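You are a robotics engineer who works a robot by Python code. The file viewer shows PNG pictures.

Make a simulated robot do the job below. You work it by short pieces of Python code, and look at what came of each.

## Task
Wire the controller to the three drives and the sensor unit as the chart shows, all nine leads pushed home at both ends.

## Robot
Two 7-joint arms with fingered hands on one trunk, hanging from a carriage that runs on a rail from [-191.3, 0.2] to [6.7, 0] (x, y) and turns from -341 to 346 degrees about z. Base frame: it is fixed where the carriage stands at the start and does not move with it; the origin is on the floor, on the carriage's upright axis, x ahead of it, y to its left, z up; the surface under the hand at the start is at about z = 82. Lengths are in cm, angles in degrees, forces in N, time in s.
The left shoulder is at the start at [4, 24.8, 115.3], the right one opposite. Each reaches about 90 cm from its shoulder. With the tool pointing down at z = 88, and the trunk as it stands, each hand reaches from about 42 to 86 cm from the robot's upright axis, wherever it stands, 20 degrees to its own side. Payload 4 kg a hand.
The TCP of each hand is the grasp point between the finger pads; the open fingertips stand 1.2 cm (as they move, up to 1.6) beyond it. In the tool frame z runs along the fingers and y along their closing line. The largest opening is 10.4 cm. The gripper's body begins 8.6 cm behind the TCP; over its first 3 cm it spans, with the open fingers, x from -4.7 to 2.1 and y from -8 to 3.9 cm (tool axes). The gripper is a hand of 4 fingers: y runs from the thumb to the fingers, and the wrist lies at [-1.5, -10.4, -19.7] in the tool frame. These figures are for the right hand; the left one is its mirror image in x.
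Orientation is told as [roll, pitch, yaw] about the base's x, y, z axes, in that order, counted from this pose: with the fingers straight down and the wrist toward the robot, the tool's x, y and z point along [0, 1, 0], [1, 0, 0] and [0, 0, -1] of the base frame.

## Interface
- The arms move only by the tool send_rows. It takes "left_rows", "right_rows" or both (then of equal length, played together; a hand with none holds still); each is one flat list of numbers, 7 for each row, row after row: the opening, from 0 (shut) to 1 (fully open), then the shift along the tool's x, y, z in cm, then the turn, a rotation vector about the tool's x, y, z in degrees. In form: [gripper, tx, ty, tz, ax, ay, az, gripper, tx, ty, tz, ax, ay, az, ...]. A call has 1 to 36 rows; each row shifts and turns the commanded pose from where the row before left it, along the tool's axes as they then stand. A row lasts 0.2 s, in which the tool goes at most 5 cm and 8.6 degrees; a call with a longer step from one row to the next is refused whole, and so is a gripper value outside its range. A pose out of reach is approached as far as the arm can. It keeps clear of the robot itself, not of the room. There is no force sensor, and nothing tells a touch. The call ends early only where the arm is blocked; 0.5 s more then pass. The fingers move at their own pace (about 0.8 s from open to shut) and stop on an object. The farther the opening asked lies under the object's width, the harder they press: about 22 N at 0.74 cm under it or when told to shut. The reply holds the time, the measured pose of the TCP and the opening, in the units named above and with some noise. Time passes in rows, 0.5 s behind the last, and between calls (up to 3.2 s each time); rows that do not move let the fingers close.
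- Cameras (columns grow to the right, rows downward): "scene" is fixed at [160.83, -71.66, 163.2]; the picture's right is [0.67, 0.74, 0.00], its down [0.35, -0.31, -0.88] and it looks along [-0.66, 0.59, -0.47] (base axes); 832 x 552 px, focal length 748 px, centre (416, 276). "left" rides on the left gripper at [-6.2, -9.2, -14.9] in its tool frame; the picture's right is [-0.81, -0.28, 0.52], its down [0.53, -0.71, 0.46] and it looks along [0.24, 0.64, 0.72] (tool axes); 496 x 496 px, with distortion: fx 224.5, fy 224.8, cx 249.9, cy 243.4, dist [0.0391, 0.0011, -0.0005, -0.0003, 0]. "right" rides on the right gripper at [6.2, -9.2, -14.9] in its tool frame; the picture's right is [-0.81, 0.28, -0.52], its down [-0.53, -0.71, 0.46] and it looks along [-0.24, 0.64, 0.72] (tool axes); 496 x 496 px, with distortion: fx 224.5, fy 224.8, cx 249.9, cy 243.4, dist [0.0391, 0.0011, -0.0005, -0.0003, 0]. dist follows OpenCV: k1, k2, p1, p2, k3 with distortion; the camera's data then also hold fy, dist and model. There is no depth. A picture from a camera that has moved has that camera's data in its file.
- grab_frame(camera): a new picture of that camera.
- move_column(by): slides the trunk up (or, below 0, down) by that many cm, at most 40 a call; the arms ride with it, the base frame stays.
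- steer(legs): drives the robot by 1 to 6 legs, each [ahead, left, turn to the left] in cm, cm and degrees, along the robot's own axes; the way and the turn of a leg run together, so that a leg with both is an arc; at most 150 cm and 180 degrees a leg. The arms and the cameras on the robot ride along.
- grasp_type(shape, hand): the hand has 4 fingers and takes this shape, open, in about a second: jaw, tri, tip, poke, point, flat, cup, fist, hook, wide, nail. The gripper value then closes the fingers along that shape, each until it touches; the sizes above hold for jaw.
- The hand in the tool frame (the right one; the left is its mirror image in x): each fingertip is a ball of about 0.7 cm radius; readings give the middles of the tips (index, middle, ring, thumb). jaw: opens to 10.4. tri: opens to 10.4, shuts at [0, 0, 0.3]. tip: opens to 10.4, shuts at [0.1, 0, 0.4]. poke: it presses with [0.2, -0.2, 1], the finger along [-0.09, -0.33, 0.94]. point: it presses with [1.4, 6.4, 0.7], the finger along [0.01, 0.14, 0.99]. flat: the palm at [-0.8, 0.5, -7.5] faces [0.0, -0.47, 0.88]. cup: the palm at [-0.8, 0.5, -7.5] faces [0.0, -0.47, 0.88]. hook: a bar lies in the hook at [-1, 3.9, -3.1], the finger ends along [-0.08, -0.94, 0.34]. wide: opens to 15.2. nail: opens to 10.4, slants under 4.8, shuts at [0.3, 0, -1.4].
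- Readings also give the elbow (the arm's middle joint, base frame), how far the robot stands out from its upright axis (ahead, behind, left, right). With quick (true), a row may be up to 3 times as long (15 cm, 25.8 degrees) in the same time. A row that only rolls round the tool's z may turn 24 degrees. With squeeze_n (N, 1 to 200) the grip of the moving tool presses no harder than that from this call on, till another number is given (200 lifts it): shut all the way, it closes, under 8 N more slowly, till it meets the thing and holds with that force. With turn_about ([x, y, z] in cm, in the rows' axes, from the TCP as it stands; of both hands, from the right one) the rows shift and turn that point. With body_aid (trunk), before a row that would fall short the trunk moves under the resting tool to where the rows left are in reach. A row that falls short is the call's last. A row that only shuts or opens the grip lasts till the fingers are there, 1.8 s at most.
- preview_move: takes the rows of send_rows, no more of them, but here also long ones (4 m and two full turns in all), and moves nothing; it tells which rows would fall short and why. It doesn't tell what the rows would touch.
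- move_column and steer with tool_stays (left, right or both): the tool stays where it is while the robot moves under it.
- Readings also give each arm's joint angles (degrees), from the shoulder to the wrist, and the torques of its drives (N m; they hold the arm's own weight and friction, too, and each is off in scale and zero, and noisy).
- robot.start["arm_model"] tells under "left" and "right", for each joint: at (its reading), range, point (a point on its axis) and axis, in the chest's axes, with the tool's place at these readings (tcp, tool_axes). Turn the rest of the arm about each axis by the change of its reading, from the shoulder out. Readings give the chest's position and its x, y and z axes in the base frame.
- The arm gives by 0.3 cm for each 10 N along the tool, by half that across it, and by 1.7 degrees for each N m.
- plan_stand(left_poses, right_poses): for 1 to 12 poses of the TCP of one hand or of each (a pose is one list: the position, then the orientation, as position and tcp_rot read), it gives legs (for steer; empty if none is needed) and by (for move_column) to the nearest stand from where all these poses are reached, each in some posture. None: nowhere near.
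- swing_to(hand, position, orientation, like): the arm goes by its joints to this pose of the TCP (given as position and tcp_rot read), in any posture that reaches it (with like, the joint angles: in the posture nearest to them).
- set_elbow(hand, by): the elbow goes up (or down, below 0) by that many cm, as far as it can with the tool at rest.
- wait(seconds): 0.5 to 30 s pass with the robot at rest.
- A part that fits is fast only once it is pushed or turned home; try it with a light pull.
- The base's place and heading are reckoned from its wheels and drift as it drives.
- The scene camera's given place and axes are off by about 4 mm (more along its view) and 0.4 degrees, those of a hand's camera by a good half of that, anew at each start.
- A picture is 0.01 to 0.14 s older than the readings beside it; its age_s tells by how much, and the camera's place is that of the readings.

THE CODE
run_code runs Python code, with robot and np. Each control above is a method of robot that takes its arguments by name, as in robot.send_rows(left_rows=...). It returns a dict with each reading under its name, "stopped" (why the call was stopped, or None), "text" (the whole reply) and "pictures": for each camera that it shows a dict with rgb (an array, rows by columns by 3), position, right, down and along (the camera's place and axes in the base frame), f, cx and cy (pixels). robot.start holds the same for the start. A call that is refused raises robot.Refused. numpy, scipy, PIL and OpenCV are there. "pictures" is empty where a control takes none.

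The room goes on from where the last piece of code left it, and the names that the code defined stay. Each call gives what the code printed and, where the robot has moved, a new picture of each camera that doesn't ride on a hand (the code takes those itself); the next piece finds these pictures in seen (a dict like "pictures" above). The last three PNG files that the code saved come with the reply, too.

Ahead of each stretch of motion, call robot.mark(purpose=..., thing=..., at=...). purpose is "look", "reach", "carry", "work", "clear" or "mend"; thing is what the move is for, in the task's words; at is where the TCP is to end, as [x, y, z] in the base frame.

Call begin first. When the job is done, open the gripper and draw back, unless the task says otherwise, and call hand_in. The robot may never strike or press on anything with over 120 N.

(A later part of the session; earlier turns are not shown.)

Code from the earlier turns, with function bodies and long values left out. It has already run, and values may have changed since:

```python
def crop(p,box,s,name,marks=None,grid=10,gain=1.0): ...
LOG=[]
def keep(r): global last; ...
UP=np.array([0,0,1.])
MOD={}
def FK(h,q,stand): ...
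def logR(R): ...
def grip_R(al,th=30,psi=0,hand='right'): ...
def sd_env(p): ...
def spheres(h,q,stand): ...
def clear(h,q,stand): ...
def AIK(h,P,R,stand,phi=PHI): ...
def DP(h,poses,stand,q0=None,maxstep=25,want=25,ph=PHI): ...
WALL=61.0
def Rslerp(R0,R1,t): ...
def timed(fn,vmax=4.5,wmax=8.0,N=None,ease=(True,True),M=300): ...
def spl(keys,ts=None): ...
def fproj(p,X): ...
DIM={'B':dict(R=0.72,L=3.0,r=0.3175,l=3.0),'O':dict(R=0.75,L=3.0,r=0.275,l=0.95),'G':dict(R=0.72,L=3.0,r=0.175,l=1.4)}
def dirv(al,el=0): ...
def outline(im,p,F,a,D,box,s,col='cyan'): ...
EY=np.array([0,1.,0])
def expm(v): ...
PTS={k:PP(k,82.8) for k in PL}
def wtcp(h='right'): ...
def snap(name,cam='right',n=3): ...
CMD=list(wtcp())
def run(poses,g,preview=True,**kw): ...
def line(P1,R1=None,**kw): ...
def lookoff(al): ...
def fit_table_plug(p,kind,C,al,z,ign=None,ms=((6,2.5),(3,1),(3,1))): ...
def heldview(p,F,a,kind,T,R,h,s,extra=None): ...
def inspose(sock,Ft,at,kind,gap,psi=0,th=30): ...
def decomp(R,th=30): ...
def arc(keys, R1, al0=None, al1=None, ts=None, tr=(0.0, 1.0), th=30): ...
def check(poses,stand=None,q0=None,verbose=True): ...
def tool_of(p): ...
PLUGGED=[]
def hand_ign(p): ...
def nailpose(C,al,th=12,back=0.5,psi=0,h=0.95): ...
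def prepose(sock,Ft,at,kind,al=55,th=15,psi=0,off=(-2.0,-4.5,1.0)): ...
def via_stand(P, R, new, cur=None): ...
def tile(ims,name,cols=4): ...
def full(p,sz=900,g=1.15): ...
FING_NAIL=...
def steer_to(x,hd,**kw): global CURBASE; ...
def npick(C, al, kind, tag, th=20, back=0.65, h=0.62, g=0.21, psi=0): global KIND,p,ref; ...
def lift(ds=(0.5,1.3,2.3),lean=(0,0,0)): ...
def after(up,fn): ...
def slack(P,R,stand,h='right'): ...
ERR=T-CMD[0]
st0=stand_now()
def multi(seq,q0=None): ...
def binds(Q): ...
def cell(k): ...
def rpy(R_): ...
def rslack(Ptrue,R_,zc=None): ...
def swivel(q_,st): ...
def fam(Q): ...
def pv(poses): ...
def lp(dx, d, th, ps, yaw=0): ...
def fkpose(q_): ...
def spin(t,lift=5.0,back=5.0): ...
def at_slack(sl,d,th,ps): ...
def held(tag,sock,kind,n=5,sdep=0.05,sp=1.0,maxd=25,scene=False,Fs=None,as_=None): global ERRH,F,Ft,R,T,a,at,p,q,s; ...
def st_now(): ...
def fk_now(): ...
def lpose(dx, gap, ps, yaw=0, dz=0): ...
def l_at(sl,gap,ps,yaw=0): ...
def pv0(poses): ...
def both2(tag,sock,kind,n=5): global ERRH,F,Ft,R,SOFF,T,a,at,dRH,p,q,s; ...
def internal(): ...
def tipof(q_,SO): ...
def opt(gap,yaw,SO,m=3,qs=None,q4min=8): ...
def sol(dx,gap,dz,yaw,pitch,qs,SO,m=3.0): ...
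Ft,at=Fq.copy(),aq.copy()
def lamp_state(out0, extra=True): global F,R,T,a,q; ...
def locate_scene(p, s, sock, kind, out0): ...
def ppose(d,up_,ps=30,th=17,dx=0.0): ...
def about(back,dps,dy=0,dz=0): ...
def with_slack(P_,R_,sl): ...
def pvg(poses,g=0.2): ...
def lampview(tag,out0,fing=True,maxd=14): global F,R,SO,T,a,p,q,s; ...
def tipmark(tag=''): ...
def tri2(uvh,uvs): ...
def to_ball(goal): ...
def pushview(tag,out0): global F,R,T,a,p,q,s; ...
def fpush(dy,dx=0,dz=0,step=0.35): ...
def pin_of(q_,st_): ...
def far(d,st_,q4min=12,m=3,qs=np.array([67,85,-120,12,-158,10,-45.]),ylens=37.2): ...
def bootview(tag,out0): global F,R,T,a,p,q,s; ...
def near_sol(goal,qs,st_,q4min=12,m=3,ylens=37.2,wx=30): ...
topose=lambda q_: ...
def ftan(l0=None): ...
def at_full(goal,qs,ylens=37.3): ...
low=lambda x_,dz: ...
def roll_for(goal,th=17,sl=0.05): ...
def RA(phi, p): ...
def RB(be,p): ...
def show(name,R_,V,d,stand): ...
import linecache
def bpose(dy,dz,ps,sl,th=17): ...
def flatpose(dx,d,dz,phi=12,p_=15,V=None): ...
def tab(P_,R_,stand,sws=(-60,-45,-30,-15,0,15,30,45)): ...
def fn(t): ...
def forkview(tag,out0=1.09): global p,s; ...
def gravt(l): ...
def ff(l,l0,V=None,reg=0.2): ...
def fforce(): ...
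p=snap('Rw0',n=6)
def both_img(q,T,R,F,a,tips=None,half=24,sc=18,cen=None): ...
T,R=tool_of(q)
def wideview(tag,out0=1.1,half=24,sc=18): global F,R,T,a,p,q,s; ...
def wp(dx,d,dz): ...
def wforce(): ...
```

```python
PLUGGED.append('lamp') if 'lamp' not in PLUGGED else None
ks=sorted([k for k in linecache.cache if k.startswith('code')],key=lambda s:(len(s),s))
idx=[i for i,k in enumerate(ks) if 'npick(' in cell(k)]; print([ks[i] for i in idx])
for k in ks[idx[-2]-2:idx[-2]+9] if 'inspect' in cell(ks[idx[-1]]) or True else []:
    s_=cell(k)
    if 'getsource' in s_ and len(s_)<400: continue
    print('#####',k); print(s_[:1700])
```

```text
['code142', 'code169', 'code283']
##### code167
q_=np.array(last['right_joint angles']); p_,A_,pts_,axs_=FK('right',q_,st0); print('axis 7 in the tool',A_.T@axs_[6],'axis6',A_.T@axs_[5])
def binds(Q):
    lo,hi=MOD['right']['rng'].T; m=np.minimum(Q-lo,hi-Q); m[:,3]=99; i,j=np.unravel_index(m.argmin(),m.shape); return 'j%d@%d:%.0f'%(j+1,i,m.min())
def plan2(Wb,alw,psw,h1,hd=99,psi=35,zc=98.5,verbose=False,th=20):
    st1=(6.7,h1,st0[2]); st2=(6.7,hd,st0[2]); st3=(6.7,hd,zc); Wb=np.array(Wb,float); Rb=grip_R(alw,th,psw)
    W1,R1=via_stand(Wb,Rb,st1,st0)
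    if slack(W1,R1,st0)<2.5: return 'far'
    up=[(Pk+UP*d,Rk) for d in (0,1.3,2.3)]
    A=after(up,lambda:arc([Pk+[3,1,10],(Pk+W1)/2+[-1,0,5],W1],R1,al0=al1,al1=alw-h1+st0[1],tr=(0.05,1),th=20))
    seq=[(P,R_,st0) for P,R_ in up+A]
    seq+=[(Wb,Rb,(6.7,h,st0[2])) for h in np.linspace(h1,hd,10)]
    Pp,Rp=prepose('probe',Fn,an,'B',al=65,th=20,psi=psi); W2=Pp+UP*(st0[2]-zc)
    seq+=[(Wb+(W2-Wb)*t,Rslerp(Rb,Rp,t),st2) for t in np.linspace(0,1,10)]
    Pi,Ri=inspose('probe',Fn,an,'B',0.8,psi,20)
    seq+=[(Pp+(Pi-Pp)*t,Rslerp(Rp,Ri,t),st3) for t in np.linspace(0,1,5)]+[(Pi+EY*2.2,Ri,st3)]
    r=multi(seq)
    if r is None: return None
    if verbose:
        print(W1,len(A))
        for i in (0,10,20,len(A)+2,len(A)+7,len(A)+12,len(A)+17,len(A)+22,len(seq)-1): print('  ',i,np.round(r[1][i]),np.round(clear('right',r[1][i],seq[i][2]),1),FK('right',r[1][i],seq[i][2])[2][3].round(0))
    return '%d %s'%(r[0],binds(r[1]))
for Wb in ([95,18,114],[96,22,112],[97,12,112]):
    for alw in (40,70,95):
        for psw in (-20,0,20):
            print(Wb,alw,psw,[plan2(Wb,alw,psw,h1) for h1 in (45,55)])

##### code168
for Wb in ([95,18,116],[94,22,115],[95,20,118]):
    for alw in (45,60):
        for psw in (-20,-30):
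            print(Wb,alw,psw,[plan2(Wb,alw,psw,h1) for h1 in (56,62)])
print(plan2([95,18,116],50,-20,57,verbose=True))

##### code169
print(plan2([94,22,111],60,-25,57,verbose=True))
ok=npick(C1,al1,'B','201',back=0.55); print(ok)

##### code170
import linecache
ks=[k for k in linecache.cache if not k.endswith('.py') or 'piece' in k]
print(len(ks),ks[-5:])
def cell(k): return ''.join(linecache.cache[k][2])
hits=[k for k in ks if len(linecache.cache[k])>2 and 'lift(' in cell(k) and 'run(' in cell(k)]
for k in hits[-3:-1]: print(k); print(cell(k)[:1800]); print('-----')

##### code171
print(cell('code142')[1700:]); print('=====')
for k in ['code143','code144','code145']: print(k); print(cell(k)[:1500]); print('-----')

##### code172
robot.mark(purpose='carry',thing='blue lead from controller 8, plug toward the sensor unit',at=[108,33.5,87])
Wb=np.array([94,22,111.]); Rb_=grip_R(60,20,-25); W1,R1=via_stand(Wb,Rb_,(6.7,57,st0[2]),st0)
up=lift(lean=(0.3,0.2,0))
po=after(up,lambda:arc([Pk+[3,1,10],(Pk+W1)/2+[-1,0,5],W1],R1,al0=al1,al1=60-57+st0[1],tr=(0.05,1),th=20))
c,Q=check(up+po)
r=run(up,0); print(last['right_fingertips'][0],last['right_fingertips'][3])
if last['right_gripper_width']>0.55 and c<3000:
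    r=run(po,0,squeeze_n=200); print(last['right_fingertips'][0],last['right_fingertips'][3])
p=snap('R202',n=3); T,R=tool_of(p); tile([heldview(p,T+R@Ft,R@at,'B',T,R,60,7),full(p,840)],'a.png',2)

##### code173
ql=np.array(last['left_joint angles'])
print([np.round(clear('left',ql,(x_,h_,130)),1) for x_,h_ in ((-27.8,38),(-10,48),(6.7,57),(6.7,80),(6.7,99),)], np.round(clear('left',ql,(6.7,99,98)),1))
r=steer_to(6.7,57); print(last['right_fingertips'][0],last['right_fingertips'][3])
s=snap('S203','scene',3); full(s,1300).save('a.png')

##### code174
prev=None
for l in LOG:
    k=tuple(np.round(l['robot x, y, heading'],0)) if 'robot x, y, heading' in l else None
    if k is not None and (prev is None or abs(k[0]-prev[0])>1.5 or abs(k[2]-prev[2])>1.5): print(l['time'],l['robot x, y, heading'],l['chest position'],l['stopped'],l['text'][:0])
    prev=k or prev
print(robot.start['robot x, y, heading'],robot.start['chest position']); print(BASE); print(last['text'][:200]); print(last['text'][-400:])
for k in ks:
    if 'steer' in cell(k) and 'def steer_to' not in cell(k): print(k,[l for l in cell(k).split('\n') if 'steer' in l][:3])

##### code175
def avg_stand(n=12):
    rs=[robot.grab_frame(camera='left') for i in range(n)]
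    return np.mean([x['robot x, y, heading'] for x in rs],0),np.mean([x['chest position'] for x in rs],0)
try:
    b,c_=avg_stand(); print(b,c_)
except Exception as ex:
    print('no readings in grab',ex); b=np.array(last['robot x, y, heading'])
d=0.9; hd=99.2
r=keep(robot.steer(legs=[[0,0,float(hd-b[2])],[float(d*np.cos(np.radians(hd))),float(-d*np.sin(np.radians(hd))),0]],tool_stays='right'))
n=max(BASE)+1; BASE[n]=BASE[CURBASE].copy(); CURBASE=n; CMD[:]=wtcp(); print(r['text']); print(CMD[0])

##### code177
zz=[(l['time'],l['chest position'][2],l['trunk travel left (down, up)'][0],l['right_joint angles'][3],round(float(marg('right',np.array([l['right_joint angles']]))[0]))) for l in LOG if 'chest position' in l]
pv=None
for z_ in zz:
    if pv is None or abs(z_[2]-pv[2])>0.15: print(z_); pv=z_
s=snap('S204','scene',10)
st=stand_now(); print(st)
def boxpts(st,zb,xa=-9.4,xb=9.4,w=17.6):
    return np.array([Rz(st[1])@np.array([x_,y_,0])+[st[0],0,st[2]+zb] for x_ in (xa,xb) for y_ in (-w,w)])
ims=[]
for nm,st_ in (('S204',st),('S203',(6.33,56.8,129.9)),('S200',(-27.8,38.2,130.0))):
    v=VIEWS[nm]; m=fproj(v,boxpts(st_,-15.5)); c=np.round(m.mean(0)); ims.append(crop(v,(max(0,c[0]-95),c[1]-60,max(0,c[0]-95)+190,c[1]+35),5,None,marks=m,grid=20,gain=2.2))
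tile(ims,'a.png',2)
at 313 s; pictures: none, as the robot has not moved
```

```python
ks=sorted([k for k in linecache.cache if k.startswith('code')],key=lambda s:(len(s),s))
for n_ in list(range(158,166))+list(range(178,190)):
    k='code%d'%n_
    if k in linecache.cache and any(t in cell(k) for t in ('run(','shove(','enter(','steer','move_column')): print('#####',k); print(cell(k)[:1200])
for l in LOG:
    if 172<l['time']<215: print('%.0f'%l['time'],np.round(l['right_joint angles']).astype(int).tolist(),np.round(l['robot x, y, heading']).tolist(),round(l['chest position'][2]),end=' | ')
```

```text
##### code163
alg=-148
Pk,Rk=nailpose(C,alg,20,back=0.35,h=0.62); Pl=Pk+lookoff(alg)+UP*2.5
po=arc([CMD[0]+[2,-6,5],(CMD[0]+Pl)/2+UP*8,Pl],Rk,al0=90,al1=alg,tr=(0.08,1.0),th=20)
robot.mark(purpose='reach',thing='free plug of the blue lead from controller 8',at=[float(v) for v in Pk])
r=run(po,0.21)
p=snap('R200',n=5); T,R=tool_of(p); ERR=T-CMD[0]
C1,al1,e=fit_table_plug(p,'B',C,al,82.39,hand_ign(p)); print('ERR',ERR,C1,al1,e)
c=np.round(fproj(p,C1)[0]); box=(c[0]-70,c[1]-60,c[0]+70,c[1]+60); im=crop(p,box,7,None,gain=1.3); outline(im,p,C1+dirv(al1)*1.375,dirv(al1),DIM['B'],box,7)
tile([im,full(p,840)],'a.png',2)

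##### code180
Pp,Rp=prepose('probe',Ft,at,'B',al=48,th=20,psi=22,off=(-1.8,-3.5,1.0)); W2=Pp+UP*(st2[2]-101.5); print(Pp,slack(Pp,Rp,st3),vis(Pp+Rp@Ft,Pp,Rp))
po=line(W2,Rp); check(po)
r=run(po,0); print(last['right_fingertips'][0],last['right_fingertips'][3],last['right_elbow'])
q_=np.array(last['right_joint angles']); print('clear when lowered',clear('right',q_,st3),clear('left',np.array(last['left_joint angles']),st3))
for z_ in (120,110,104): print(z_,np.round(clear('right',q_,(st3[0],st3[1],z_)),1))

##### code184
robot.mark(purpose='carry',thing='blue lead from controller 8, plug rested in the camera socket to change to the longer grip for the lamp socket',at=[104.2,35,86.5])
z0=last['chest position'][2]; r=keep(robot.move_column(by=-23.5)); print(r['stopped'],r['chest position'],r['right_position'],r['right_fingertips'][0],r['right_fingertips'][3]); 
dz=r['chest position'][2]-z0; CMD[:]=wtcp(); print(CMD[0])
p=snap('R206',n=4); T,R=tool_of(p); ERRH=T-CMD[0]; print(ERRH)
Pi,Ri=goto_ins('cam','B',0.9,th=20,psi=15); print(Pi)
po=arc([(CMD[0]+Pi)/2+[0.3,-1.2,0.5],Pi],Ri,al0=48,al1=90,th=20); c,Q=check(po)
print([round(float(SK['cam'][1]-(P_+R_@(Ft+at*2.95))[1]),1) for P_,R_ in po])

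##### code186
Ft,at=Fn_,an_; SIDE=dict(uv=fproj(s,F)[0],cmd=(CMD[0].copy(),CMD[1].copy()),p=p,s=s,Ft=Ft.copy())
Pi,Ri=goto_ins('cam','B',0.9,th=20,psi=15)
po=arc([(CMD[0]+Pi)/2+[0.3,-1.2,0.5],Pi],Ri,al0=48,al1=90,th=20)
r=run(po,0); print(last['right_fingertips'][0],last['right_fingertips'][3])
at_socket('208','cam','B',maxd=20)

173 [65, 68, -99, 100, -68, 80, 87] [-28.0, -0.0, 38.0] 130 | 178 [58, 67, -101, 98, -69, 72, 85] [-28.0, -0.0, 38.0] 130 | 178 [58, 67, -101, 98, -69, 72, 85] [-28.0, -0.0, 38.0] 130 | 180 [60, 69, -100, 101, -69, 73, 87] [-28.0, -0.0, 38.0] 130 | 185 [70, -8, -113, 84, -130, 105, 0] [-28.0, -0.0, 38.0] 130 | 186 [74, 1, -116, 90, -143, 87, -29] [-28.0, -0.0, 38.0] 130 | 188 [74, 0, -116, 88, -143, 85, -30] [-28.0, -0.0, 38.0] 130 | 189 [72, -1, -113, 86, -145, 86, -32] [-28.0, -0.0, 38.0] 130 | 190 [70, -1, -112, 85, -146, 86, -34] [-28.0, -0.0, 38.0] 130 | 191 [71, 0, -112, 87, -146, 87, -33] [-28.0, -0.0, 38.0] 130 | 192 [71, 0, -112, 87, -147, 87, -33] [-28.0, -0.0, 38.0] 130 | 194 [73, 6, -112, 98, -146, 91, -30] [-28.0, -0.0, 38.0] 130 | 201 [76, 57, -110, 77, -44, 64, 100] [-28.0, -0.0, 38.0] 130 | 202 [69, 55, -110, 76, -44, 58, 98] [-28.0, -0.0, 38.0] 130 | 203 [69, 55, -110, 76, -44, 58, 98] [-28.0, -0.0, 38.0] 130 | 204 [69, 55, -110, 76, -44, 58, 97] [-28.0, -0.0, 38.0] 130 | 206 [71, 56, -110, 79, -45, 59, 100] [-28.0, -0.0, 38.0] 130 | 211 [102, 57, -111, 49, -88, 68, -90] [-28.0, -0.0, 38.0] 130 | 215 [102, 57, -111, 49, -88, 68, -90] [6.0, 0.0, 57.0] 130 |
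at 313 s; pictures: none, as the robot has not moved
```

```python
print(last['trunk travel left (down, up)'],last['chest position'])
def bestq(P_,R_,st_,hand='right'):
    Q=AIK(hand,P_,R_,st_)
    if len(Q)==0: return None
    Q=Q[(Q[:,2]<0)&(Q[:,5]>0)&(Q[:,0]>0)]
    if len(Q)==0: return None
    lo_,hi_=MOD[hand]['rng'].T; m=np.minimum(Q-lo_,hi_-Q); m[:,3]=np.minimum(Q[:,3]-10,hi_[3]-Q[:,3]); i=m.min(1).argmax(); return m[i].min(),m[i].argmin()+1,Q[i]
def scan(C,al,hs,zs,th=20,psi=0,x0=6.3,ring=False):
    Pk,Rk=nailpose(np.array(C),al,th,back=0.6,psi=psi,h=0.62)
    for z_ in zs:
        o=[]
        for h_ in hs:
            b=bestq(Pk,Rk,(x0,h_,z_)); o.append('   --  ' if b is None else '%3.0f(j%d)'%b[:2])
        print(z_,' '.join(o))
hs=(20,30,45,57,70,85,99); print(hs)
print('B2a'); scan([37.3,-8],-92,hs,(120,130,140,150))
hs=(45,57,70,80,90,99); print(hs)
for k,al_ in (('B3a',-106),('B3b',-97),('O3a',-90),('O3b',-77)):
    for ps in (0,12,20):
        print(k,'psi',ps); scan(PTS[k],al_,hs,(110,120,130),psi=-ps)
```

```text
[-11.9, 64.4] [6.32, -0.02, 99.67]
(20, 30, 45, 57, 70, 85, 99)
B2a
120  31(j4)  23(j4)  12(j4)   6(j4)   1(j4)    --     3(j4)
130  35(j6)  36(j4)  27(j4)  21(j4)  17(j4)  16(j4)   5(j3)
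140  38(j6)  43(j6)  45(j4)  39(j4)  36(j4)  35(j4)  36(j3)
150  41(j2)  45(j3)  53(j6)  60(j3)  59(j4)  52(j3)  36(j3)
(45, 57, 70, 80, 90, 99)
B3a psi 0
110   2(j6)   8(j6)  11(j6)  22(j6)  24(j6)  23(j6)
120    --    15(j6)  18(j6)  24(j6)  28(j6)  13(j3)
130    --      --      --    15(j4)  11(j4)    --  
B3a psi 12
110  15(j6)  16(j6)  26(j6)  32(j2)  27(j2)  31(j2)
120  21(j3)  26(j6)  28(j6)  41(j6)  41(j2)  31(j3)
130    --    23(j4)  36(j6)  42(j4)  14(j3)  13(j2)
B3a psi 20
110  21(j3)  17(j6)  35(j2)  30(j2)  22(j2)  25(j2)
120  27(j3)  29(j6)  39(j6)  41(j2)  36(j2)  35(j3)
130  11(j4)  38(j6)  44(j6)  53(j4)  52(j2)  12(j3)
B3b psi 0
110    --      --     4(j6)   8(j6)  15(j6)   9(j3)
120    --      --      --    11(j4)   7(j4)    --  
130    --      --      --      --      --      --  
B3b psi 12
110    --    13(j6)  10(j6)  28(j6)  34(j6)  30(j3)
120    --    18(j4)  24(j6)  30(j6)  38(j6)  18(j3)
130    --      --      --    15(j4)  13(j4)    --  
B3b psi 20
110  17(j3)  18(j6)  24(j6)  34(j2)  29(j2)  31(j2)
120    --    28(j3)  29(j6)  43(j6)  42(j2)  27(j3)
130    --      --    30(j4)  36(j4)  35(j4)  16(j3)
O3a psi 0
110    --      --      --      --      --      --  
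120    --      --      --      --      --      --  
130    --      --      --      --      --      --  
O3a psi 12
110    --      --    11(j6)  20(j6)  26(j6)  15(j6)
120    --      --      --     8(j4)    --      --  
130    --      --      --      --      --      --  
O3a psi 20
110    --    18(j6)    --    34(j6)  37(j2)  25(j3)
120    --      --    29(j6)  34(j4)  32(j4)  22(j6)
130    --      --      --      --      --      --  
O3b psi 0
110    --      --      --      --      --      --  
120    --      --      --      --      --      --  
130    --      --      --      --      --      --  
O3b psi 12
110    --      --      --      --      --      --  
120    --      --      --      --      --      --  
130    --      --      --      --      --      --  
O3b psi 20
110    --      --    19(j6)  27(j4)  25(j4)  12(j4)
120    --      --      --      --      --      --  
130    --      --      --      --      --      --
at 313 s; pictures: none, as the robot has not moved
```

```python
s=snap('S300','scene',8)
C,al,e=fit_table_plug(s,'B',PTS['B2a'],-92,82.39); print(C,al,e)
ql=np.array(last['left_joint angles']); SLs=spheres('left',ql,(6.3,99.6,135)); print('left arm to the wall',(WALL-SLs[:,1]-SLs[:,3]).min().round(1),'top',SLs[:,2].max().round())
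Fn=np.array([2.05,-0.07,-0.5]); an=np.array([np.cos(np.radians(20)),0,np.sin(np.radians(20))])
for zc in (99.5,102,104,107,110):
    o=[]
    for ps in (20,25,30,35):
        Pi,Ri=inspose('probe',Fn,an,'B',-2.95-0.9,ps,20); st_=(6.35,99.6,zc); b=bestq(Pi+[0.25,0,0.2],Ri,st_)
        cam=Pi-EY*0.9+Ri@np.array([6.4,-9.8,-15.6]); o.append('psi %d slack %.1f %s cam clear %.1f'%(ps,slack(Pi+[0.25,0,0.2],Ri,st_),'' if b is None else '%.0f(j%d)'%b[:2],sd_env(cam[None])[0]-1.5))
    print(zc,' | '.join(o))
Pk,Rk=nailpose(C,al,20,back=0.6,h=0.62); Pl=Pk+lookoff(al)+UP*2.5
for zc in (132,135,138,142):
    st_=(6.35,99.6,zc); print(zc,[ (None if b is None else ('%.0f(j%d)'%b[:2],b[2].round().tolist())) for b in (bestq(Pl,Rk,st_),bestq(Pk,Rk,st_))])
full(snap('Lx','left',1),700).save('a.png')
```

```text
[37.43 -7.82 82.39] -98.92801987653517 4.7904010378052915
left arm to the wall 21.5 top 173.0
99.5 psi 20 slack -0.4  cam clear 2.2 | psi 25 slack 0.5 15(j4) cam clear 0.9 | psi 30 slack 1.3 23(j4) cam clear -0.2 | psi 35 slack 1.9 25(j5) cam clear -0.5
102 psi 20 slack -0.5  cam clear 2.2 | psi 25 slack 0.4 13(j4) cam clear 0.9 | psi 30 slack 1.1 21(j4) cam clear -0.2 | psi 35 slack 1.7 19(j5) cam clear -0.5
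104 psi 20 slack -0.6  cam clear 2.2 | psi 25 slack 0.3  cam clear 0.9 | psi 30 slack 0.9 19(j4) cam clear -0.2 | psi 35 slack 1.4 14(j5) cam clear -0.5
107 psi 20 slack -0.9  cam clear 2.2 | psi 25 slack -0.1  cam clear 0.9 | psi 30 slack 0.5 8(j3) cam clear -0.2 | psi 35 slack 1.0 8(j5) cam clear -0.5
110 psi 20 slack -1.3  cam clear 2.2 | psi 25 slack -0.6  cam clear 0.9 | psi 30 slack -0.0  cam clear -0.2 | psi 35 slack 0.4 5(j5) cam clear -0.5
132 [('15(j4)', [12.0, 105.0, -118.0, 129.0, 11.0, 16.0, 1.0]), None]
135 [('20(j4)', [6.0, 98.0, -112.0, 124.0, 23.0, 16.0, -8.0]), ('16(j3)', [20.0, 83.0, -131.0, 115.0, 53.0, 18.0, -35.0])]
138 [None, ('21(j3)', [15.0, 78.0, -126.0, 109.0, 54.0, 20.0, -34.0])]
142 [('11(j3)', [29.0, 84.0, -136.0, 112.0, 38.0, 19.0, -18.0]), ('24(j3)', [12.0, 71.0, -123.0, 101.0, 54.0, 22.0, -30.0])]
at 313 s; pictures: a.png
```

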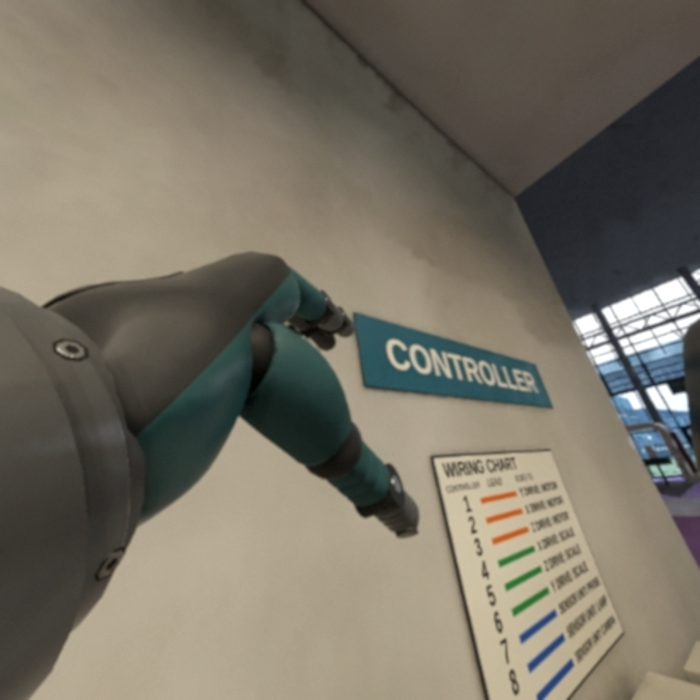

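```python
al=-95; Pk,Rk=nailpose(C,al,20,back=0.6,h=0.62); Pl=Pk+lookoff(al)+UP*2.5
Wb=np.array([94,22,111.]); Rb_=grip_R(60,20,-25)
def seqfor(h1,zc,Wm=(62,-10,106),alm=-30):
    st_=(6.35,h1,zc); Wm=np.array(Wm,float); Rm=grip_R(alm,20,0)
    A=after([(Wm,Rm)],lambda:arc([(Wm+Pl)/2+[0,0,2],Pl],Rk,al0=alm,al1=al,th=20))
    up=[(Pk+UP*d,Rk) for d in (0,1.3,2.3)]
    B=after(up,lambda:arc([Pk+[5,1,10],(Pk+Wb)/2+[0,-4,6],Wb],Rb_,al0=al,al1=60,tr=(0.05,1),th=20))
    return st_,[(Wm,Rm)]+A,up,B
for h1 in (40,48,57):
    for zc in (130,134):
        st_,A,up,B=seqfor(h1,zc); r=DP('right',A+up+B,st_,np.array([85,60,-105,90,-110,70,-40.]))
        if r is None: print(h1,zc,None); continue
        Q=r[1]; print(h1,zc,'%.0f'%r[0],binds(Q),[Q[i].round().astype(int).tolist() for i in (0,len(A)-1,len(A),len(A)+10,-1)])
for l in LOG:
    if abs(l['robot x, y, heading'][2]-30)<2 and l['robot x, y, heading'][0]>0 and l['right_position'][2]<86 and l['right_position'][1]<5: print(l['time'],l['right_position'],l['right_joint angles'])
for l in LOG:
    if 214<l['time']<240: print('%.0f'%l['time'],np.round(l['right_joint angles']).astype(int).tolist(),np.round(l['robot x, y, heading']).tolist(),round(l['chest position'][2]),np.round(l['right_position']).tolist())
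```

```text
40 130 None
40 134 None
48 130 138410 j6@6:1 [[-23, 120, 0, 124, -78, 96, 31], [43, 75, -85, 124, -82, 74, 100], [46, 72, -99, 119, -86, 64, 97], [99, 69, -120, 121, -85, 101, 60], [94, 32, -100, 20, -87, 70, -103]]
48 134 13931 j6@0:2 [[122, 82, -141, 122, -95, 113, 34], [53, 71, -101, 118, -81, 68, 97], [52, 67, -110, 112, -83, 58, 94], [90, 67, -117, 118, -89, 97, 60], [90, 32, -99, 20, -87, 67, -103]]
57 130 16379 j6@0:1 [[48, 104, -63, 130, -91, 114, 33], [-29, 76, -15, 129, -88, 77, 100], [-31, 69, -21, 123, -97, 74, 96], [-35, 114, 5, 128, -78, 84, 59], [-62, 133, 25, 47, -54, 56, -97]]
57 134 15972 j6@0:6 [[43, 101, -65, 128, -95, 109, 34], [-23, 70, -23, 123, -93, 78, 98], [-26, 63, -26, 116, -101, 75, 93], [59, 84, -86, 125, -95, 101, 61], [102, 55, -121, 47, -80, 61, -91]]
17.2 [42.35, -7.02, 83.22] [77.3, 38.3, -124.1, 97.4, -68.0, 79.4, 88.7]
18.3 [42.51, -6.96, 83.27] [77.4, 38.5, -124.1, 97.6, -68.0, 79.4, 88.8]
19.4 [42.53, -6.82, 83.21] [77.2, 38.2, -124.0, 97.2, -68.0, 79.4, 88.7]
20.1 [42.53, -6.8, 83.19] [77.2, 38.3, -124.0, 97.3, -68.1, 79.3, 88.7]
56.1 [34.11, 3.14, 81.46] [69.8, 26.3, -116.3, 100.0, -76.8, 74.7, 86.1]
57.6 [34.1, 2.92, 81.46] [69.8, 26.3, -116.4, 100.0, -77.1, 74.5, 86.3]
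59.1 [34.27, 2.99, 81.28] [69.5, 26.1, -116.4, 99.5, -77.1, 74.6, 85.9]
60.1 [34.21, 3.03, 81.07] [69.4, 26.0, -116.4, 99.3, -77.1, 74.4, 85.9]
61.7 [34.12, 2.95, 85.29] [73.3, 28.6, -114.7, 105.7, -75.3, 76.8, 89.2]
112.6 [23.14, 0.28, 83.18] [66.8, 25.6, -115.5, 103.3, -75.3, 76.2, 110.5]
113.3 [23.22, 0.06, 83.05] [66.8, 25.6, -115.6, 103.3, -75.5, 76.1, 110.6]
215 [102, 57, -111, 49, -88, 68, -90] [6.0, 0.0, 57.0] 130 [93.0, 22.0, 111.0]
222 [114, 129, -86, 72, -118, 86, -101] [6.0, -0.0, 100.0] 130 [93.0, 22.0, 111.0]
226 [97, 97, -100, 46, -150, 74, -74] [6.0, -0.0, 100.0] 130 [105.0, 32.0, 115.0]
230 [98, 97, -101, 46, -150, 74, -74] [6.0, -0.0, 100.0] 107 [106.0, 32.0, 92.0]
232 [101, 113, -104, 58, -130, 41, -111] [6.0, -0.0, 100.0] 107 [104.0, 33.0, 86.0]
233 [101, 110, -105, 54, -129, 40, -110] [6.0, -0.0, 100.0] 107 [105.0, 35.0, 86.0]
234 [101, 109, -105, 53, -129, 40, -110] [6.0, -0.0, 100.0] 107 [105.0, 35.0, 86.0]
235 [101, 109, -105, 53, -129, 40, -110] [6.0, -0.0, 100.0] 107 [105.0, 35.0, 86.0]
236 [100, 115, -100, 64, -138, 42, -108] [6.0, -0.0, 100.0] 107 [104.0, 34.0, 88.0]
237 [100, 115, -100, 64, -137, 42, -108] [6.0, -0.0, 100.0] 107 [104.0, 34.0, 88.0]
239 [100, 114, -103, 62, -138, 40, -106] [6.0, -0.0, 100.0] 107 [104.0, 34.0, 87.0]
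239 [100, 114, -103, 62, -138, 40, -106] [6.0, -0.0, 100.0] 107 [104.0, 34.0, 87.0]
at 313 s; pictures: none, as the robot has not moved
```

```python
def carryplan(h1,zc,Wb,alw,psw,mid,verbose=False,zl=101.5):
    global st0
    st0=(6.35,h1,zc); Wb=np.array(Wb,float); Rb=grip_R(alw,20,psw)
    if slack(Wb,Rb,st0)<2: return 'far'
    up=[(Pl,Rk)]+[(Pk+UP*d,Rk) for d in (0,1.3,2.3)]
    B=after(up,lambda:arc([Pk+[4,1,8],np.array(mid,float),Wb],Rb,al0=al,al1=alw,tr=(0.05,1),th=20))
    seq=[(P_,R_,st0) for P_,R_ in up+B]+[(Wb,Rb,(6.35,h,zc)) for h in np.linspace(h1,99.6,9)]
    Pp,Rp=prepose('probe',Fn,an,'B',al=50,th=20,psi=24,off=(-2.5,-3.5,1.0)); W2=Pp+UP*(zc-zl)
    seq+=[(Wb+(W2-Wb)*t,Rslerp(Rb,Rp,t),(6.35,99.6,zc)) for t in np.linspace(0,1,9)]
    r=multi(seq,np.array([70,55,-115,110,-70,72,95.]))
    if r is None: return None
    Q=r[1]
    if verbose:
        for i in (0,1,8,14,len(B)+3,len(B)+8,len(B)+12,len(seq)-1): print('   ',i,Q[i].round().astype(int),np.round(clear('right',Q[i],seq[i][2]),1))
    return '%.0f %s'%(r[0],binds(Q))
for h1 in (35,45):
    for Wb in ([82,15,100],[85,18,104],[88,18,108]):
        for alw,psw in ((45,-25),(60,-25),(60,-10)):
            print(h1,Wb,alw,psw,carryplan(h1,130,Wb,alw,psw,(60,-3,95)))
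```

```text
35 [82, 15, 100] 45 -25 1905 j2@32:6
35 [82, 15, 100] 60 -25 2069 j2@33:3
35 [82, 15, 100] 60 -10 1968 j2@33:5
35 [85, 18, 104] 45 -25 1765 j2@32:3
35 [85, 18, 104] 60 -25 1947 j2@33:4
35 [85, 18, 104] 60 -10 1917 j2@33:5
35 [88, 18, 108] 45 -25 1924 j2@32:5
35 [88, 18, 108] 60 -25 1952 j2@33:5
35 [88, 18, 108] 60 -10 1915 j2@33:3
45 [82, 15, 100] 45 -25 2235 j2@32:5
45 [82, 15, 100] 60 -25 2411 j2@33:3
45 [82, 15, 100] 60 -10 2444 j2@33:7
45 [85, 18, 104] 45 -25 3534 j5@40:1
45 [85, 18, 104] 60 -25 2173 j2@33:3
45 [85, 18, 104] 60 -10 2724 j2@33:7
45 [88, 18, 108] 45 -25 2103 j2@32:6
45 [88, 18, 108] 60 -25 2161 j2@33:5
45 [88, 18, 108] 60 -10 2242 j2@33:3
at 313 s; pictures: none, as the robot has not moved
```

```python
for h1 in (38,45):
    for Wb in ([84,26,105],[88,24,107],[86,30,108],[90,28,110]):
        print(h1,Wb,[carryplan(h1,130,Wb,alw,psw,(60,-1,95)) for alw,psw in ((45,-20),(65,-20),(65,0),(45,0))])
print(carryplan(40,130,[86,27,107],60,-15,(60,-1,95),verbose=True))
```

```text
38 [84, 26, 105] ['1560 j2@32:14', '1633 j2@34:11', '1684 j2@34:12', '2181 j3@28:4']
38 [88, 24, 107] ['far', 'far', '1808 j2@34:10', 'far']
38 [86, 30, 108] ['far', 'far', '104209 j2@34:13', 'far']
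38 [90, 28, 110] ['far', 'far', 'far', 'far']
45 [84, 26, 105] ['1838 j2@32:14', '1825 j2@34:11', '5180 j5@42:1', '1884 j6@12:13']
45 [88, 24, 107] ['2378 j2@32:14', '1861 j2@34:11', '2127 j2@34:10', '1990 j6@12:13']
45 [86, 30, 108] ['1714 j6@13:16', '1799 j6@13:17', '1933 j6@13:13', '1979 j6@12:12']
45 [90, 28, 110] ['far', 'far', '1936 j6@14:11', 'far']
    0 [  71   63 -112  118  -75   72   98] [17.5  6.2 21.8]
    1 [  68   60 -120  114  -79   63   95] [11.4  0.1 22.2]
    8 [  87   58 -119  114  -77   90   75] [23.1 11.1 22.3]
    14 [  99   49 -122  101  -96   98   24] [28.7 16.5 21.1]
    24 [  90   26  -98   44 -108   69  -78] [30.7 18.3 17.5]
    29 [  87   84  -91   86 -117   75  -65] [30.7 18.3 25.2]
    33 [  91  133  -95   97 -116   72  -73] [30.7 18.3 20.6]
    42 [  65  101  -80   53 -143   71  -69] [19.4 16.7 25.5]
1642 j2@33:14
at 313 s; pictures: none, as the robot has not moved
```

```python
def jpath(qs,stand,ease=(True,True)):
    qs=np.array(qs,float); c=np.r_[0,np.cumsum(np.linalg.norm(np.diff(qs,axis=0),axis=1))]; sp=spl(qs,c/c[-1])
    P0,A0=FK('right',qs[0],stand)[:2]; dPp=CMD[0]-P0; dRr=CMD[1]@A0.T
    def fn(t):
        P_,A_=FK('right',sp(t),stand)[:2]; return P_+dPp*(1-t),expm(logR(dRr)*(1-t))@A_
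    return timed(fn,vmax=4.6,wmax=8.3,ease=ease)
robot.mark(purpose='reach',thing='free plug of the blue lead from controller 7',at=[float(v) for v in Pk])
r=keep(robot.move_column(by=30.3)); CMD[:]=wtcp(); print(r['time'],r['chest position'],r['right_joint angles'])
r=keep(robot.grasp_type(shape='nail',hand='right')); FING=FING_NAIL
st=st_now(); q0=np.array(last['right_joint angles']); qa=np.array([72,108,-106,72,-106,32,-25.]); qb=np.array([80,62,-117,116,-77,82,88.])
print(FK('right',qb,st)[0],FK('right',qb,(6.35,40,130))[0],clear('right',qb,st),clear('right',qb,(6.35,40,130)))
w=jpath([q0,qa],st); print(len(w),w[-1][0],pvg(w,0.21))
r=run(w,0.21); q_=np.array(last['right_joint angles']); print(swivel(q_,st_now()),clear('right',q_,st_now()))
```

```text
317.1 [6.28, 0.02, 129.89] [68.1, 119.1, -104.7, 57.5, -109.8, -21.2, -38.2]
[31.38 30.29 88.93] [45.17 -6.32 89.03] (np.float64(7.069595673510003), np.float64(2.4271456975688377), np.float64(22.735462975124115)) (np.float64(19.869595673509984), np.float64(7.996696177945912), np.float64(22.735462975124115))
8 [93.   41.34 98.62] every row is in reach
t 320.5 cmd [93.   41.34 98.62] err [ 0.07 -0.1   0.36] [ 0.02  0.09 -0.18] w 2.11 q [67.9, 107.9, -103.0, 72.5, -105.2, 31.8, -24.2] chest [6.28, 0.01, 129.9]
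(np.float64(31.86267382038578), np.float64(17.466254293411808)) (np.float64(16.38859613332832), np.float64(2.6478396784058646), np.float64(25.078911053860672))
at 320 s; pictures: scene
```

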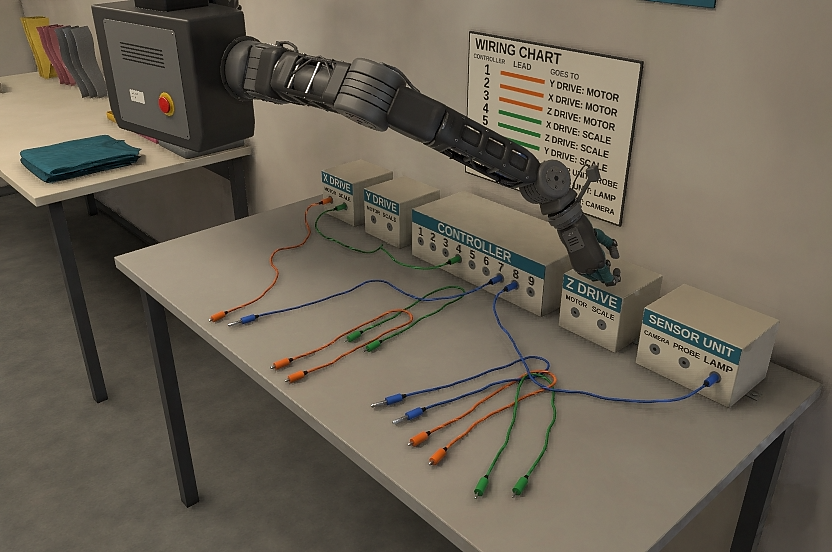

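```python
al=-95; Pk,Rk=nailpose(C,al,20,back=0.6,h=0.62); Pl=Pk+lookoff(al)+UP*2.5
st=st_now(); W1,R1=via_stand(Pl+UP*2.0+[1.5,0,0],Rk,(6.3,40,st[2]),st); a0_=decomp(CMD[1],20)[0]; print(W1,a0_,Pl)
po=arc([np.array([84,32,100.5]),np.array([55,25,96.]),W1],R1,al0=a0_,al1=al+59.6,th=20)
c,Q=check(po); print(binds(Q),[Q[i].round().astype(int).tolist() for i in range(0,len(Q),4)],pvg(po,0.21))
print([np.round(clear('right',Q[-1],(6.3,h_,st[2])),1) for h_ in (99,85,70,55,40)],[np.round(clear('left',np.array(last['left_joint angles']),(6.3,h_,st[2])),1) for h_ in (99,70,40)])
```

```text
[27.63 27.27 89.01] 29.64220994465685 [39.13 -4.61 87.01]
n 17 cost 799 margin 9 clear arm/hand/trunk [ 6.83  3.07 20.11] other arm 42.6 end q [ 34.  64. -66. 119. -84.  90. 100.]
j6@14:19 [[68, 111, -103, 78, -111, 35, -18], [53, 125, -92, 116, -122, 63, 19], [35, 115, -76, 134, -108, 82, 53], [26, 86, -60, 130, -91, 95, 84], [34, 64, -66, 119, -84, 90, 100]] every row is in reach
[array([ 6.8,  3.2, 20.9]), array([ 7.7,  7.4, 20.9]), array([12.9,  8.2, 20.9]), array([19.5,  8.2, 20.9]), array([19.5,  8.2, 20.9])] [array([24. , 21.3, 13.2]), array([ 9.6, 19.9, 13.2]), array([ 6.4, 24.6, 13.2])]
at 320 s; pictures: scene
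```

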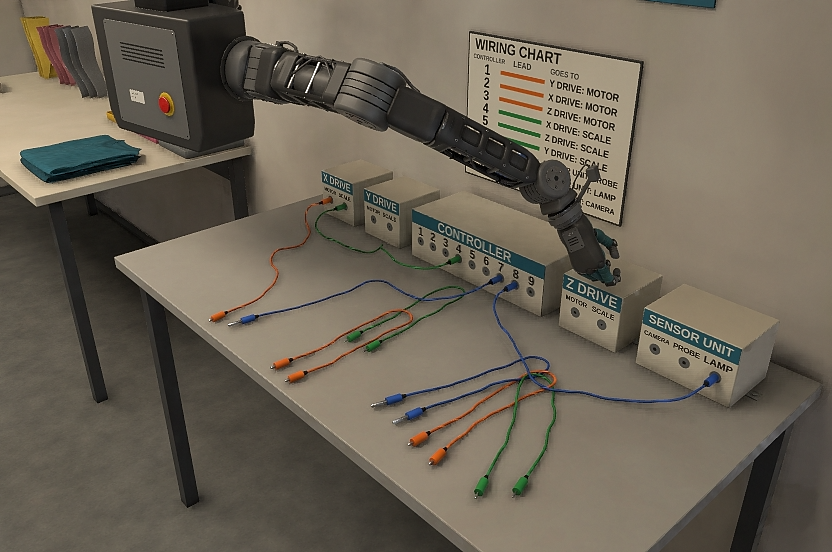

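```python
W1,R1=via_stand(np.array([46,-16,92.]),grip_R(-85,20,0),(6.3,40,st[2]),st); print(W1)
po=arc([np.array([84,33,100.]),np.array([62,27,95.]),W1],R1,al0=a0_,al1=-85+59.6,th=20)
c,Q=check(po); cl=np.array([clear('right',q_,st) for q_ in Q]); print(binds(Q),cl[:,1].round(1))
if c<2500 and cl[:,1].min()>2.5:
    r=run(po,0.21); q_=np.array(last['right_joint angles']); cs=np.array([clear('right',q_,(6.3,h_,st[2])) for h_ in (99,85,70,55,40)]); print(cs.round(1).tolist())
    if r is not None and cs.min()>3:
        steer_to(6.3,40); po=line(Pl,Rk); c,Q=check(po)
        if c<2500:
            run(po,0.21)
def look(tag,kind,C,al):
    global p,T,R,ERR
    p=snap('R'+tag,n=5); T,R=tool_of(p); ERR=T-CMD[0]
    C1,al1,e=fit_table_plug(p,kind,C,al,82.39,hand_ign(p),ms=((10,4),(6,2.5),(3,1),(3,1))); print('ERR',ERR,C1,'al %.1f rms %.1f'%(al1,e),'moved',(C1-C).round(2))
    c=np.round(fproj(p,C1)[0]); box=(c[0]-70,c[1]-60,c[0]+70,c[1]+60); im=crop(p,box,7,None,gain=1.3); outline(im,p,C1+dirv(al1)*1.375,dirv(al1),DIM[kind],box,7)
    tile([im,full(p,840)],'a.png',2); return C1,al1
C1,al1=look('301','B',C,al)
```

```text
[40.17 26.15 92.  ]
n 14 cost 935 margin 15 clear arm/hand/trunk [ 9.83  4.03 22.51] other arm 42.6 end q [-51. 121.   4. 123. -60.  64.  69.]
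j1@13:15 [3.9 6.5 8.5 9.4 9.4 9.3 9.2 9.  8.8 8.7 8.4 7.4 6.7 6.4]
t 323.7 cmd [40.17 26.15 92.  ] err [0.19 0.04 0.07] [ 0.14 -0.18 -0.01] w 2.25 q [60.8, 84.3, -95.0, 123.3, -80.3, 90.6, 78.8] chest [6.25, 0.02, 130.0]
[[9.8, 6.5, 22.8], [12.1, 11.1, 22.8], [19.7, 11.1, 22.8], [22.5, 11.1, 22.8], [22.5, 11.1, 22.8]]
326.6 None [6.25, -0.03, 40.1] [6.26, 0.01, 130.0] tcp [ 46.35 -16.13  92.04] q [60.8, 84.4, -95.0, 123.4, -80.3, 90.5, 78.5]
n 5 cost 534 margin 21 clear arm/hand/trunk [17.54  6.17 21.23] other arm 42.6 end q [ 51.  65. -90. 118. -81.  80. 100.]
t 328.1 cmd [39.13 -4.61 87.01] err [-0.01 -0.03  0.18] [-0.39  0.13 -0.01] w 2.25 q [55.5, 63.9, -94.4, 118.2, -79.9, 78.5, 100.3] chest [6.25, 0.03, 130.0]
ERR [-0.07  0.04  0.05] [37.46 -7.79 82.39] al -97.5 rms 4.5 moved [0.03 0.03 0.  ]
at 328 s; pictures: scene, a.png
```

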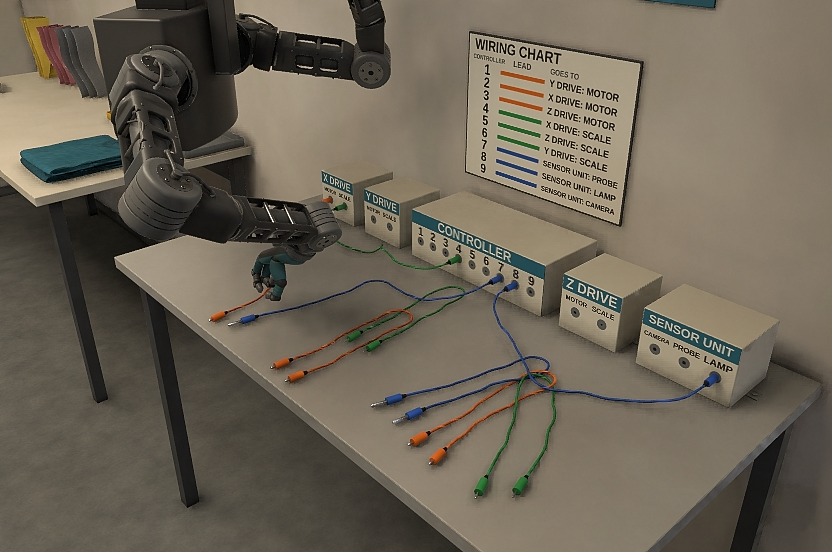

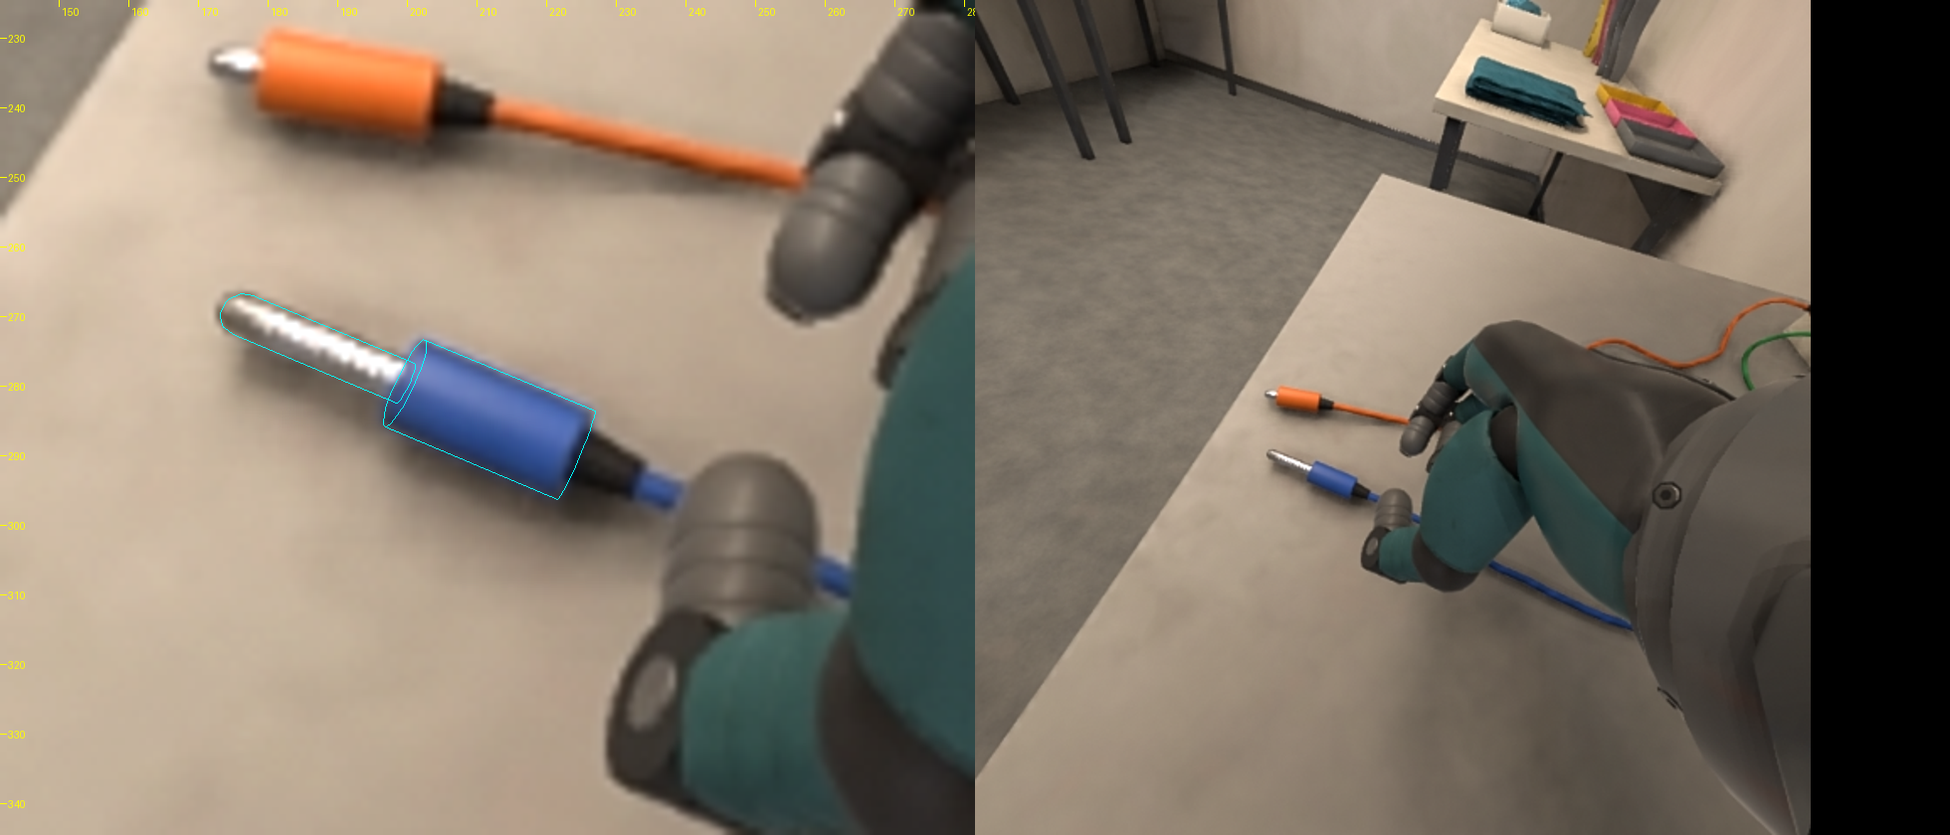

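```python
ok=npick(C1,al1,'B','302',back=0.6); print(ok)
Pk,Rk=CMD[0].copy(),CMD[1].copy()
Wb=np.array([85,26,106.]); Rb_=grip_R(52,20,-20); up=lift(lean=(0.3,0.2,0))
po=after(up,lambda:arc([Pk+[4,1,8],np.array([60,-1,95.]),Wb],Rb_,al0=al1,al1=52,tr=(0.05,1),th=20))
c,Q=check(up+po); print(binds(Q),pv0(up+po))
```

```text
t 329.5 cmd [37.48 -7.48 80.86] err [-0.01  0.03  0.49] [-0.13 -0.19 -0.02] w 2.36 q [50.6, 64.0, -99.3, 114.7, -84.4, 69.8, 97.5] chest [6.3, 0.0, 130.02]
on the table F [ 1.04 -0.44 11.63] pinch behind the front 2.01 lateral -0.12 above 0.44, plug turned 0.8, rms 4.3
shut 330.2 1.41 [ 0.32  1.31 -1.43] [ 0.37 -1.45 -1.56]
shut 330.9 1.11 [ 0.45  0.95 -1.58] [ 0.38 -1.29 -1.7 ]
on the table [ 2.17 -0.12 -0.54] [ 0.94 -0.04  0.34] 4.2
True
n 24 cost 644 margin 19 clear arm/hand/trunk [11.89  0.52 17.63] other arm 40.5 end q [  97.   26. -115.   47.  -92.   65.  -68.]
j6@12:19 every row is in reach
at 331 s; pictures: scene, b.png
```

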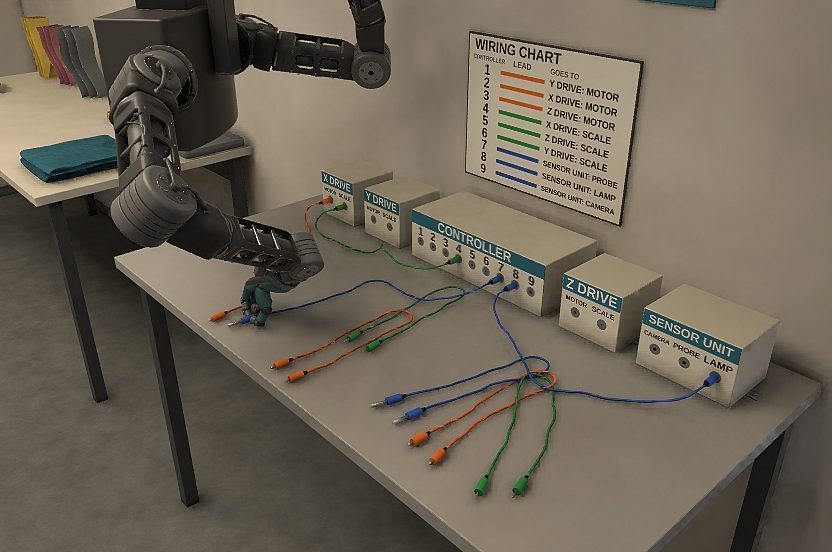

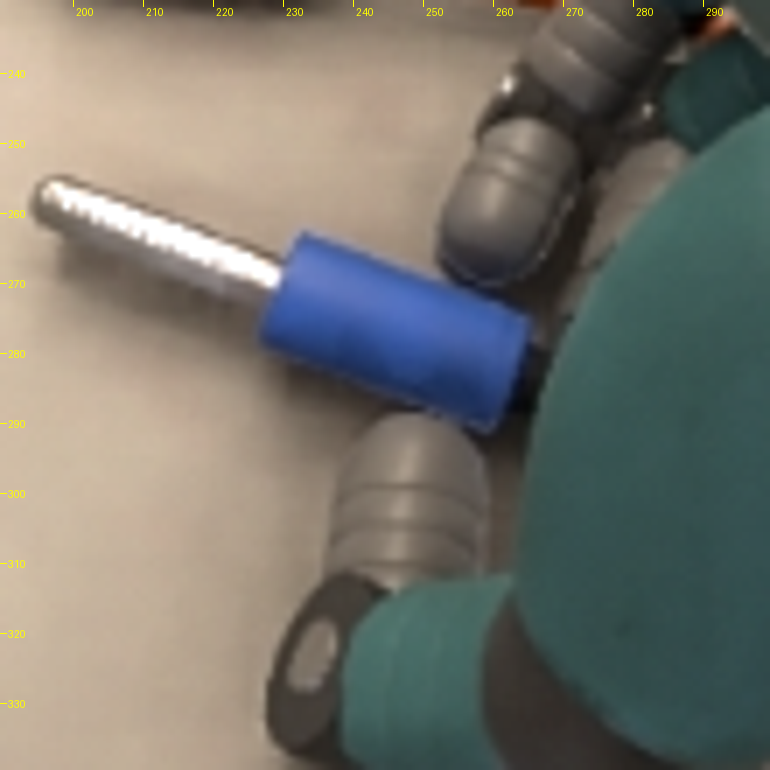

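```python
po=after(up,lambda:arc([Pk+[4,0.5,8],np.array([62,-6,97.]),np.array([82,8,103.]),Wb],Rb_,al0=al1,al1=52,tr=(0.05,1),th=20))
c,Q=check(up+po); print(binds(Q))
robot.mark(purpose='carry',thing='blue lead from controller 7, plug to the PROBE socket',at=[110.2,35.0,86])
r=run(up,0); print(last['right_fingertips'][0],last['right_fingertips'][3])
if last['right_gripper_width']>0.55 and c<3000:
    r=run(po,0,squeeze_n=200); print(last['right_fingertips'][0],last['right_fingertips'][3])
    if r is not None and last['right_gripper_width']>0.5:
        steer_to(6.4,99.6,tool_stays='right'); print(last['right_fingertips'][0],last['right_fingertips'][3])
p=snap('R303',n=3); T,R=tool_of(p); tile([heldview(p,T+R@Ft,R@at,'B',T,R,60,7),full(p,840)],'a.png',2)
```

```text
n 24 cost 720 margin 16 clear arm/hand/trunk [11.89  0.52 17.75] other arm 41.3 end q [  95.   27. -109.   47.  -96.   67.  -68.]
j6@11:16
t 331.9 cmd [37.78 -7.28 83.16] err [ 0.02  0.09 -0.05] [-0.13 -0.18 -0.32] w 0.89 q [52.0, 65.8, -98.2, 117.1, -83.3, 71.6, 98.5] chest [6.26, 0.04, 129.99]
[0.41, 1.04, -1.32] [0.36, -1.26, -1.52]
t 336.6 cmd [ 85.  26. 106.] err [-0.08  0.24 -0.18] [-0.2  -0.1   0.03] w 0.68 q [86.6, 27.5, -89.4, 46.6, -112.4, 74.0, -69.7] chest [6.32, -0.05, 129.87]
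[0.37, 1.05, -1.42] [0.38, -1.26, -1.47]
345.6 None [6.2, -0.51, 101.0] [6.48, 0.03, 129.95] tcp [ 84.33  27.92 105.87] q [85.2, 133.8, -94.6, 98.1, -110.2, 70.2, -63.0]
[0.44, 1.02, -1.45] [0.49, -1.34, -1.47]
at 346 s; pictures: scene, a.png
```

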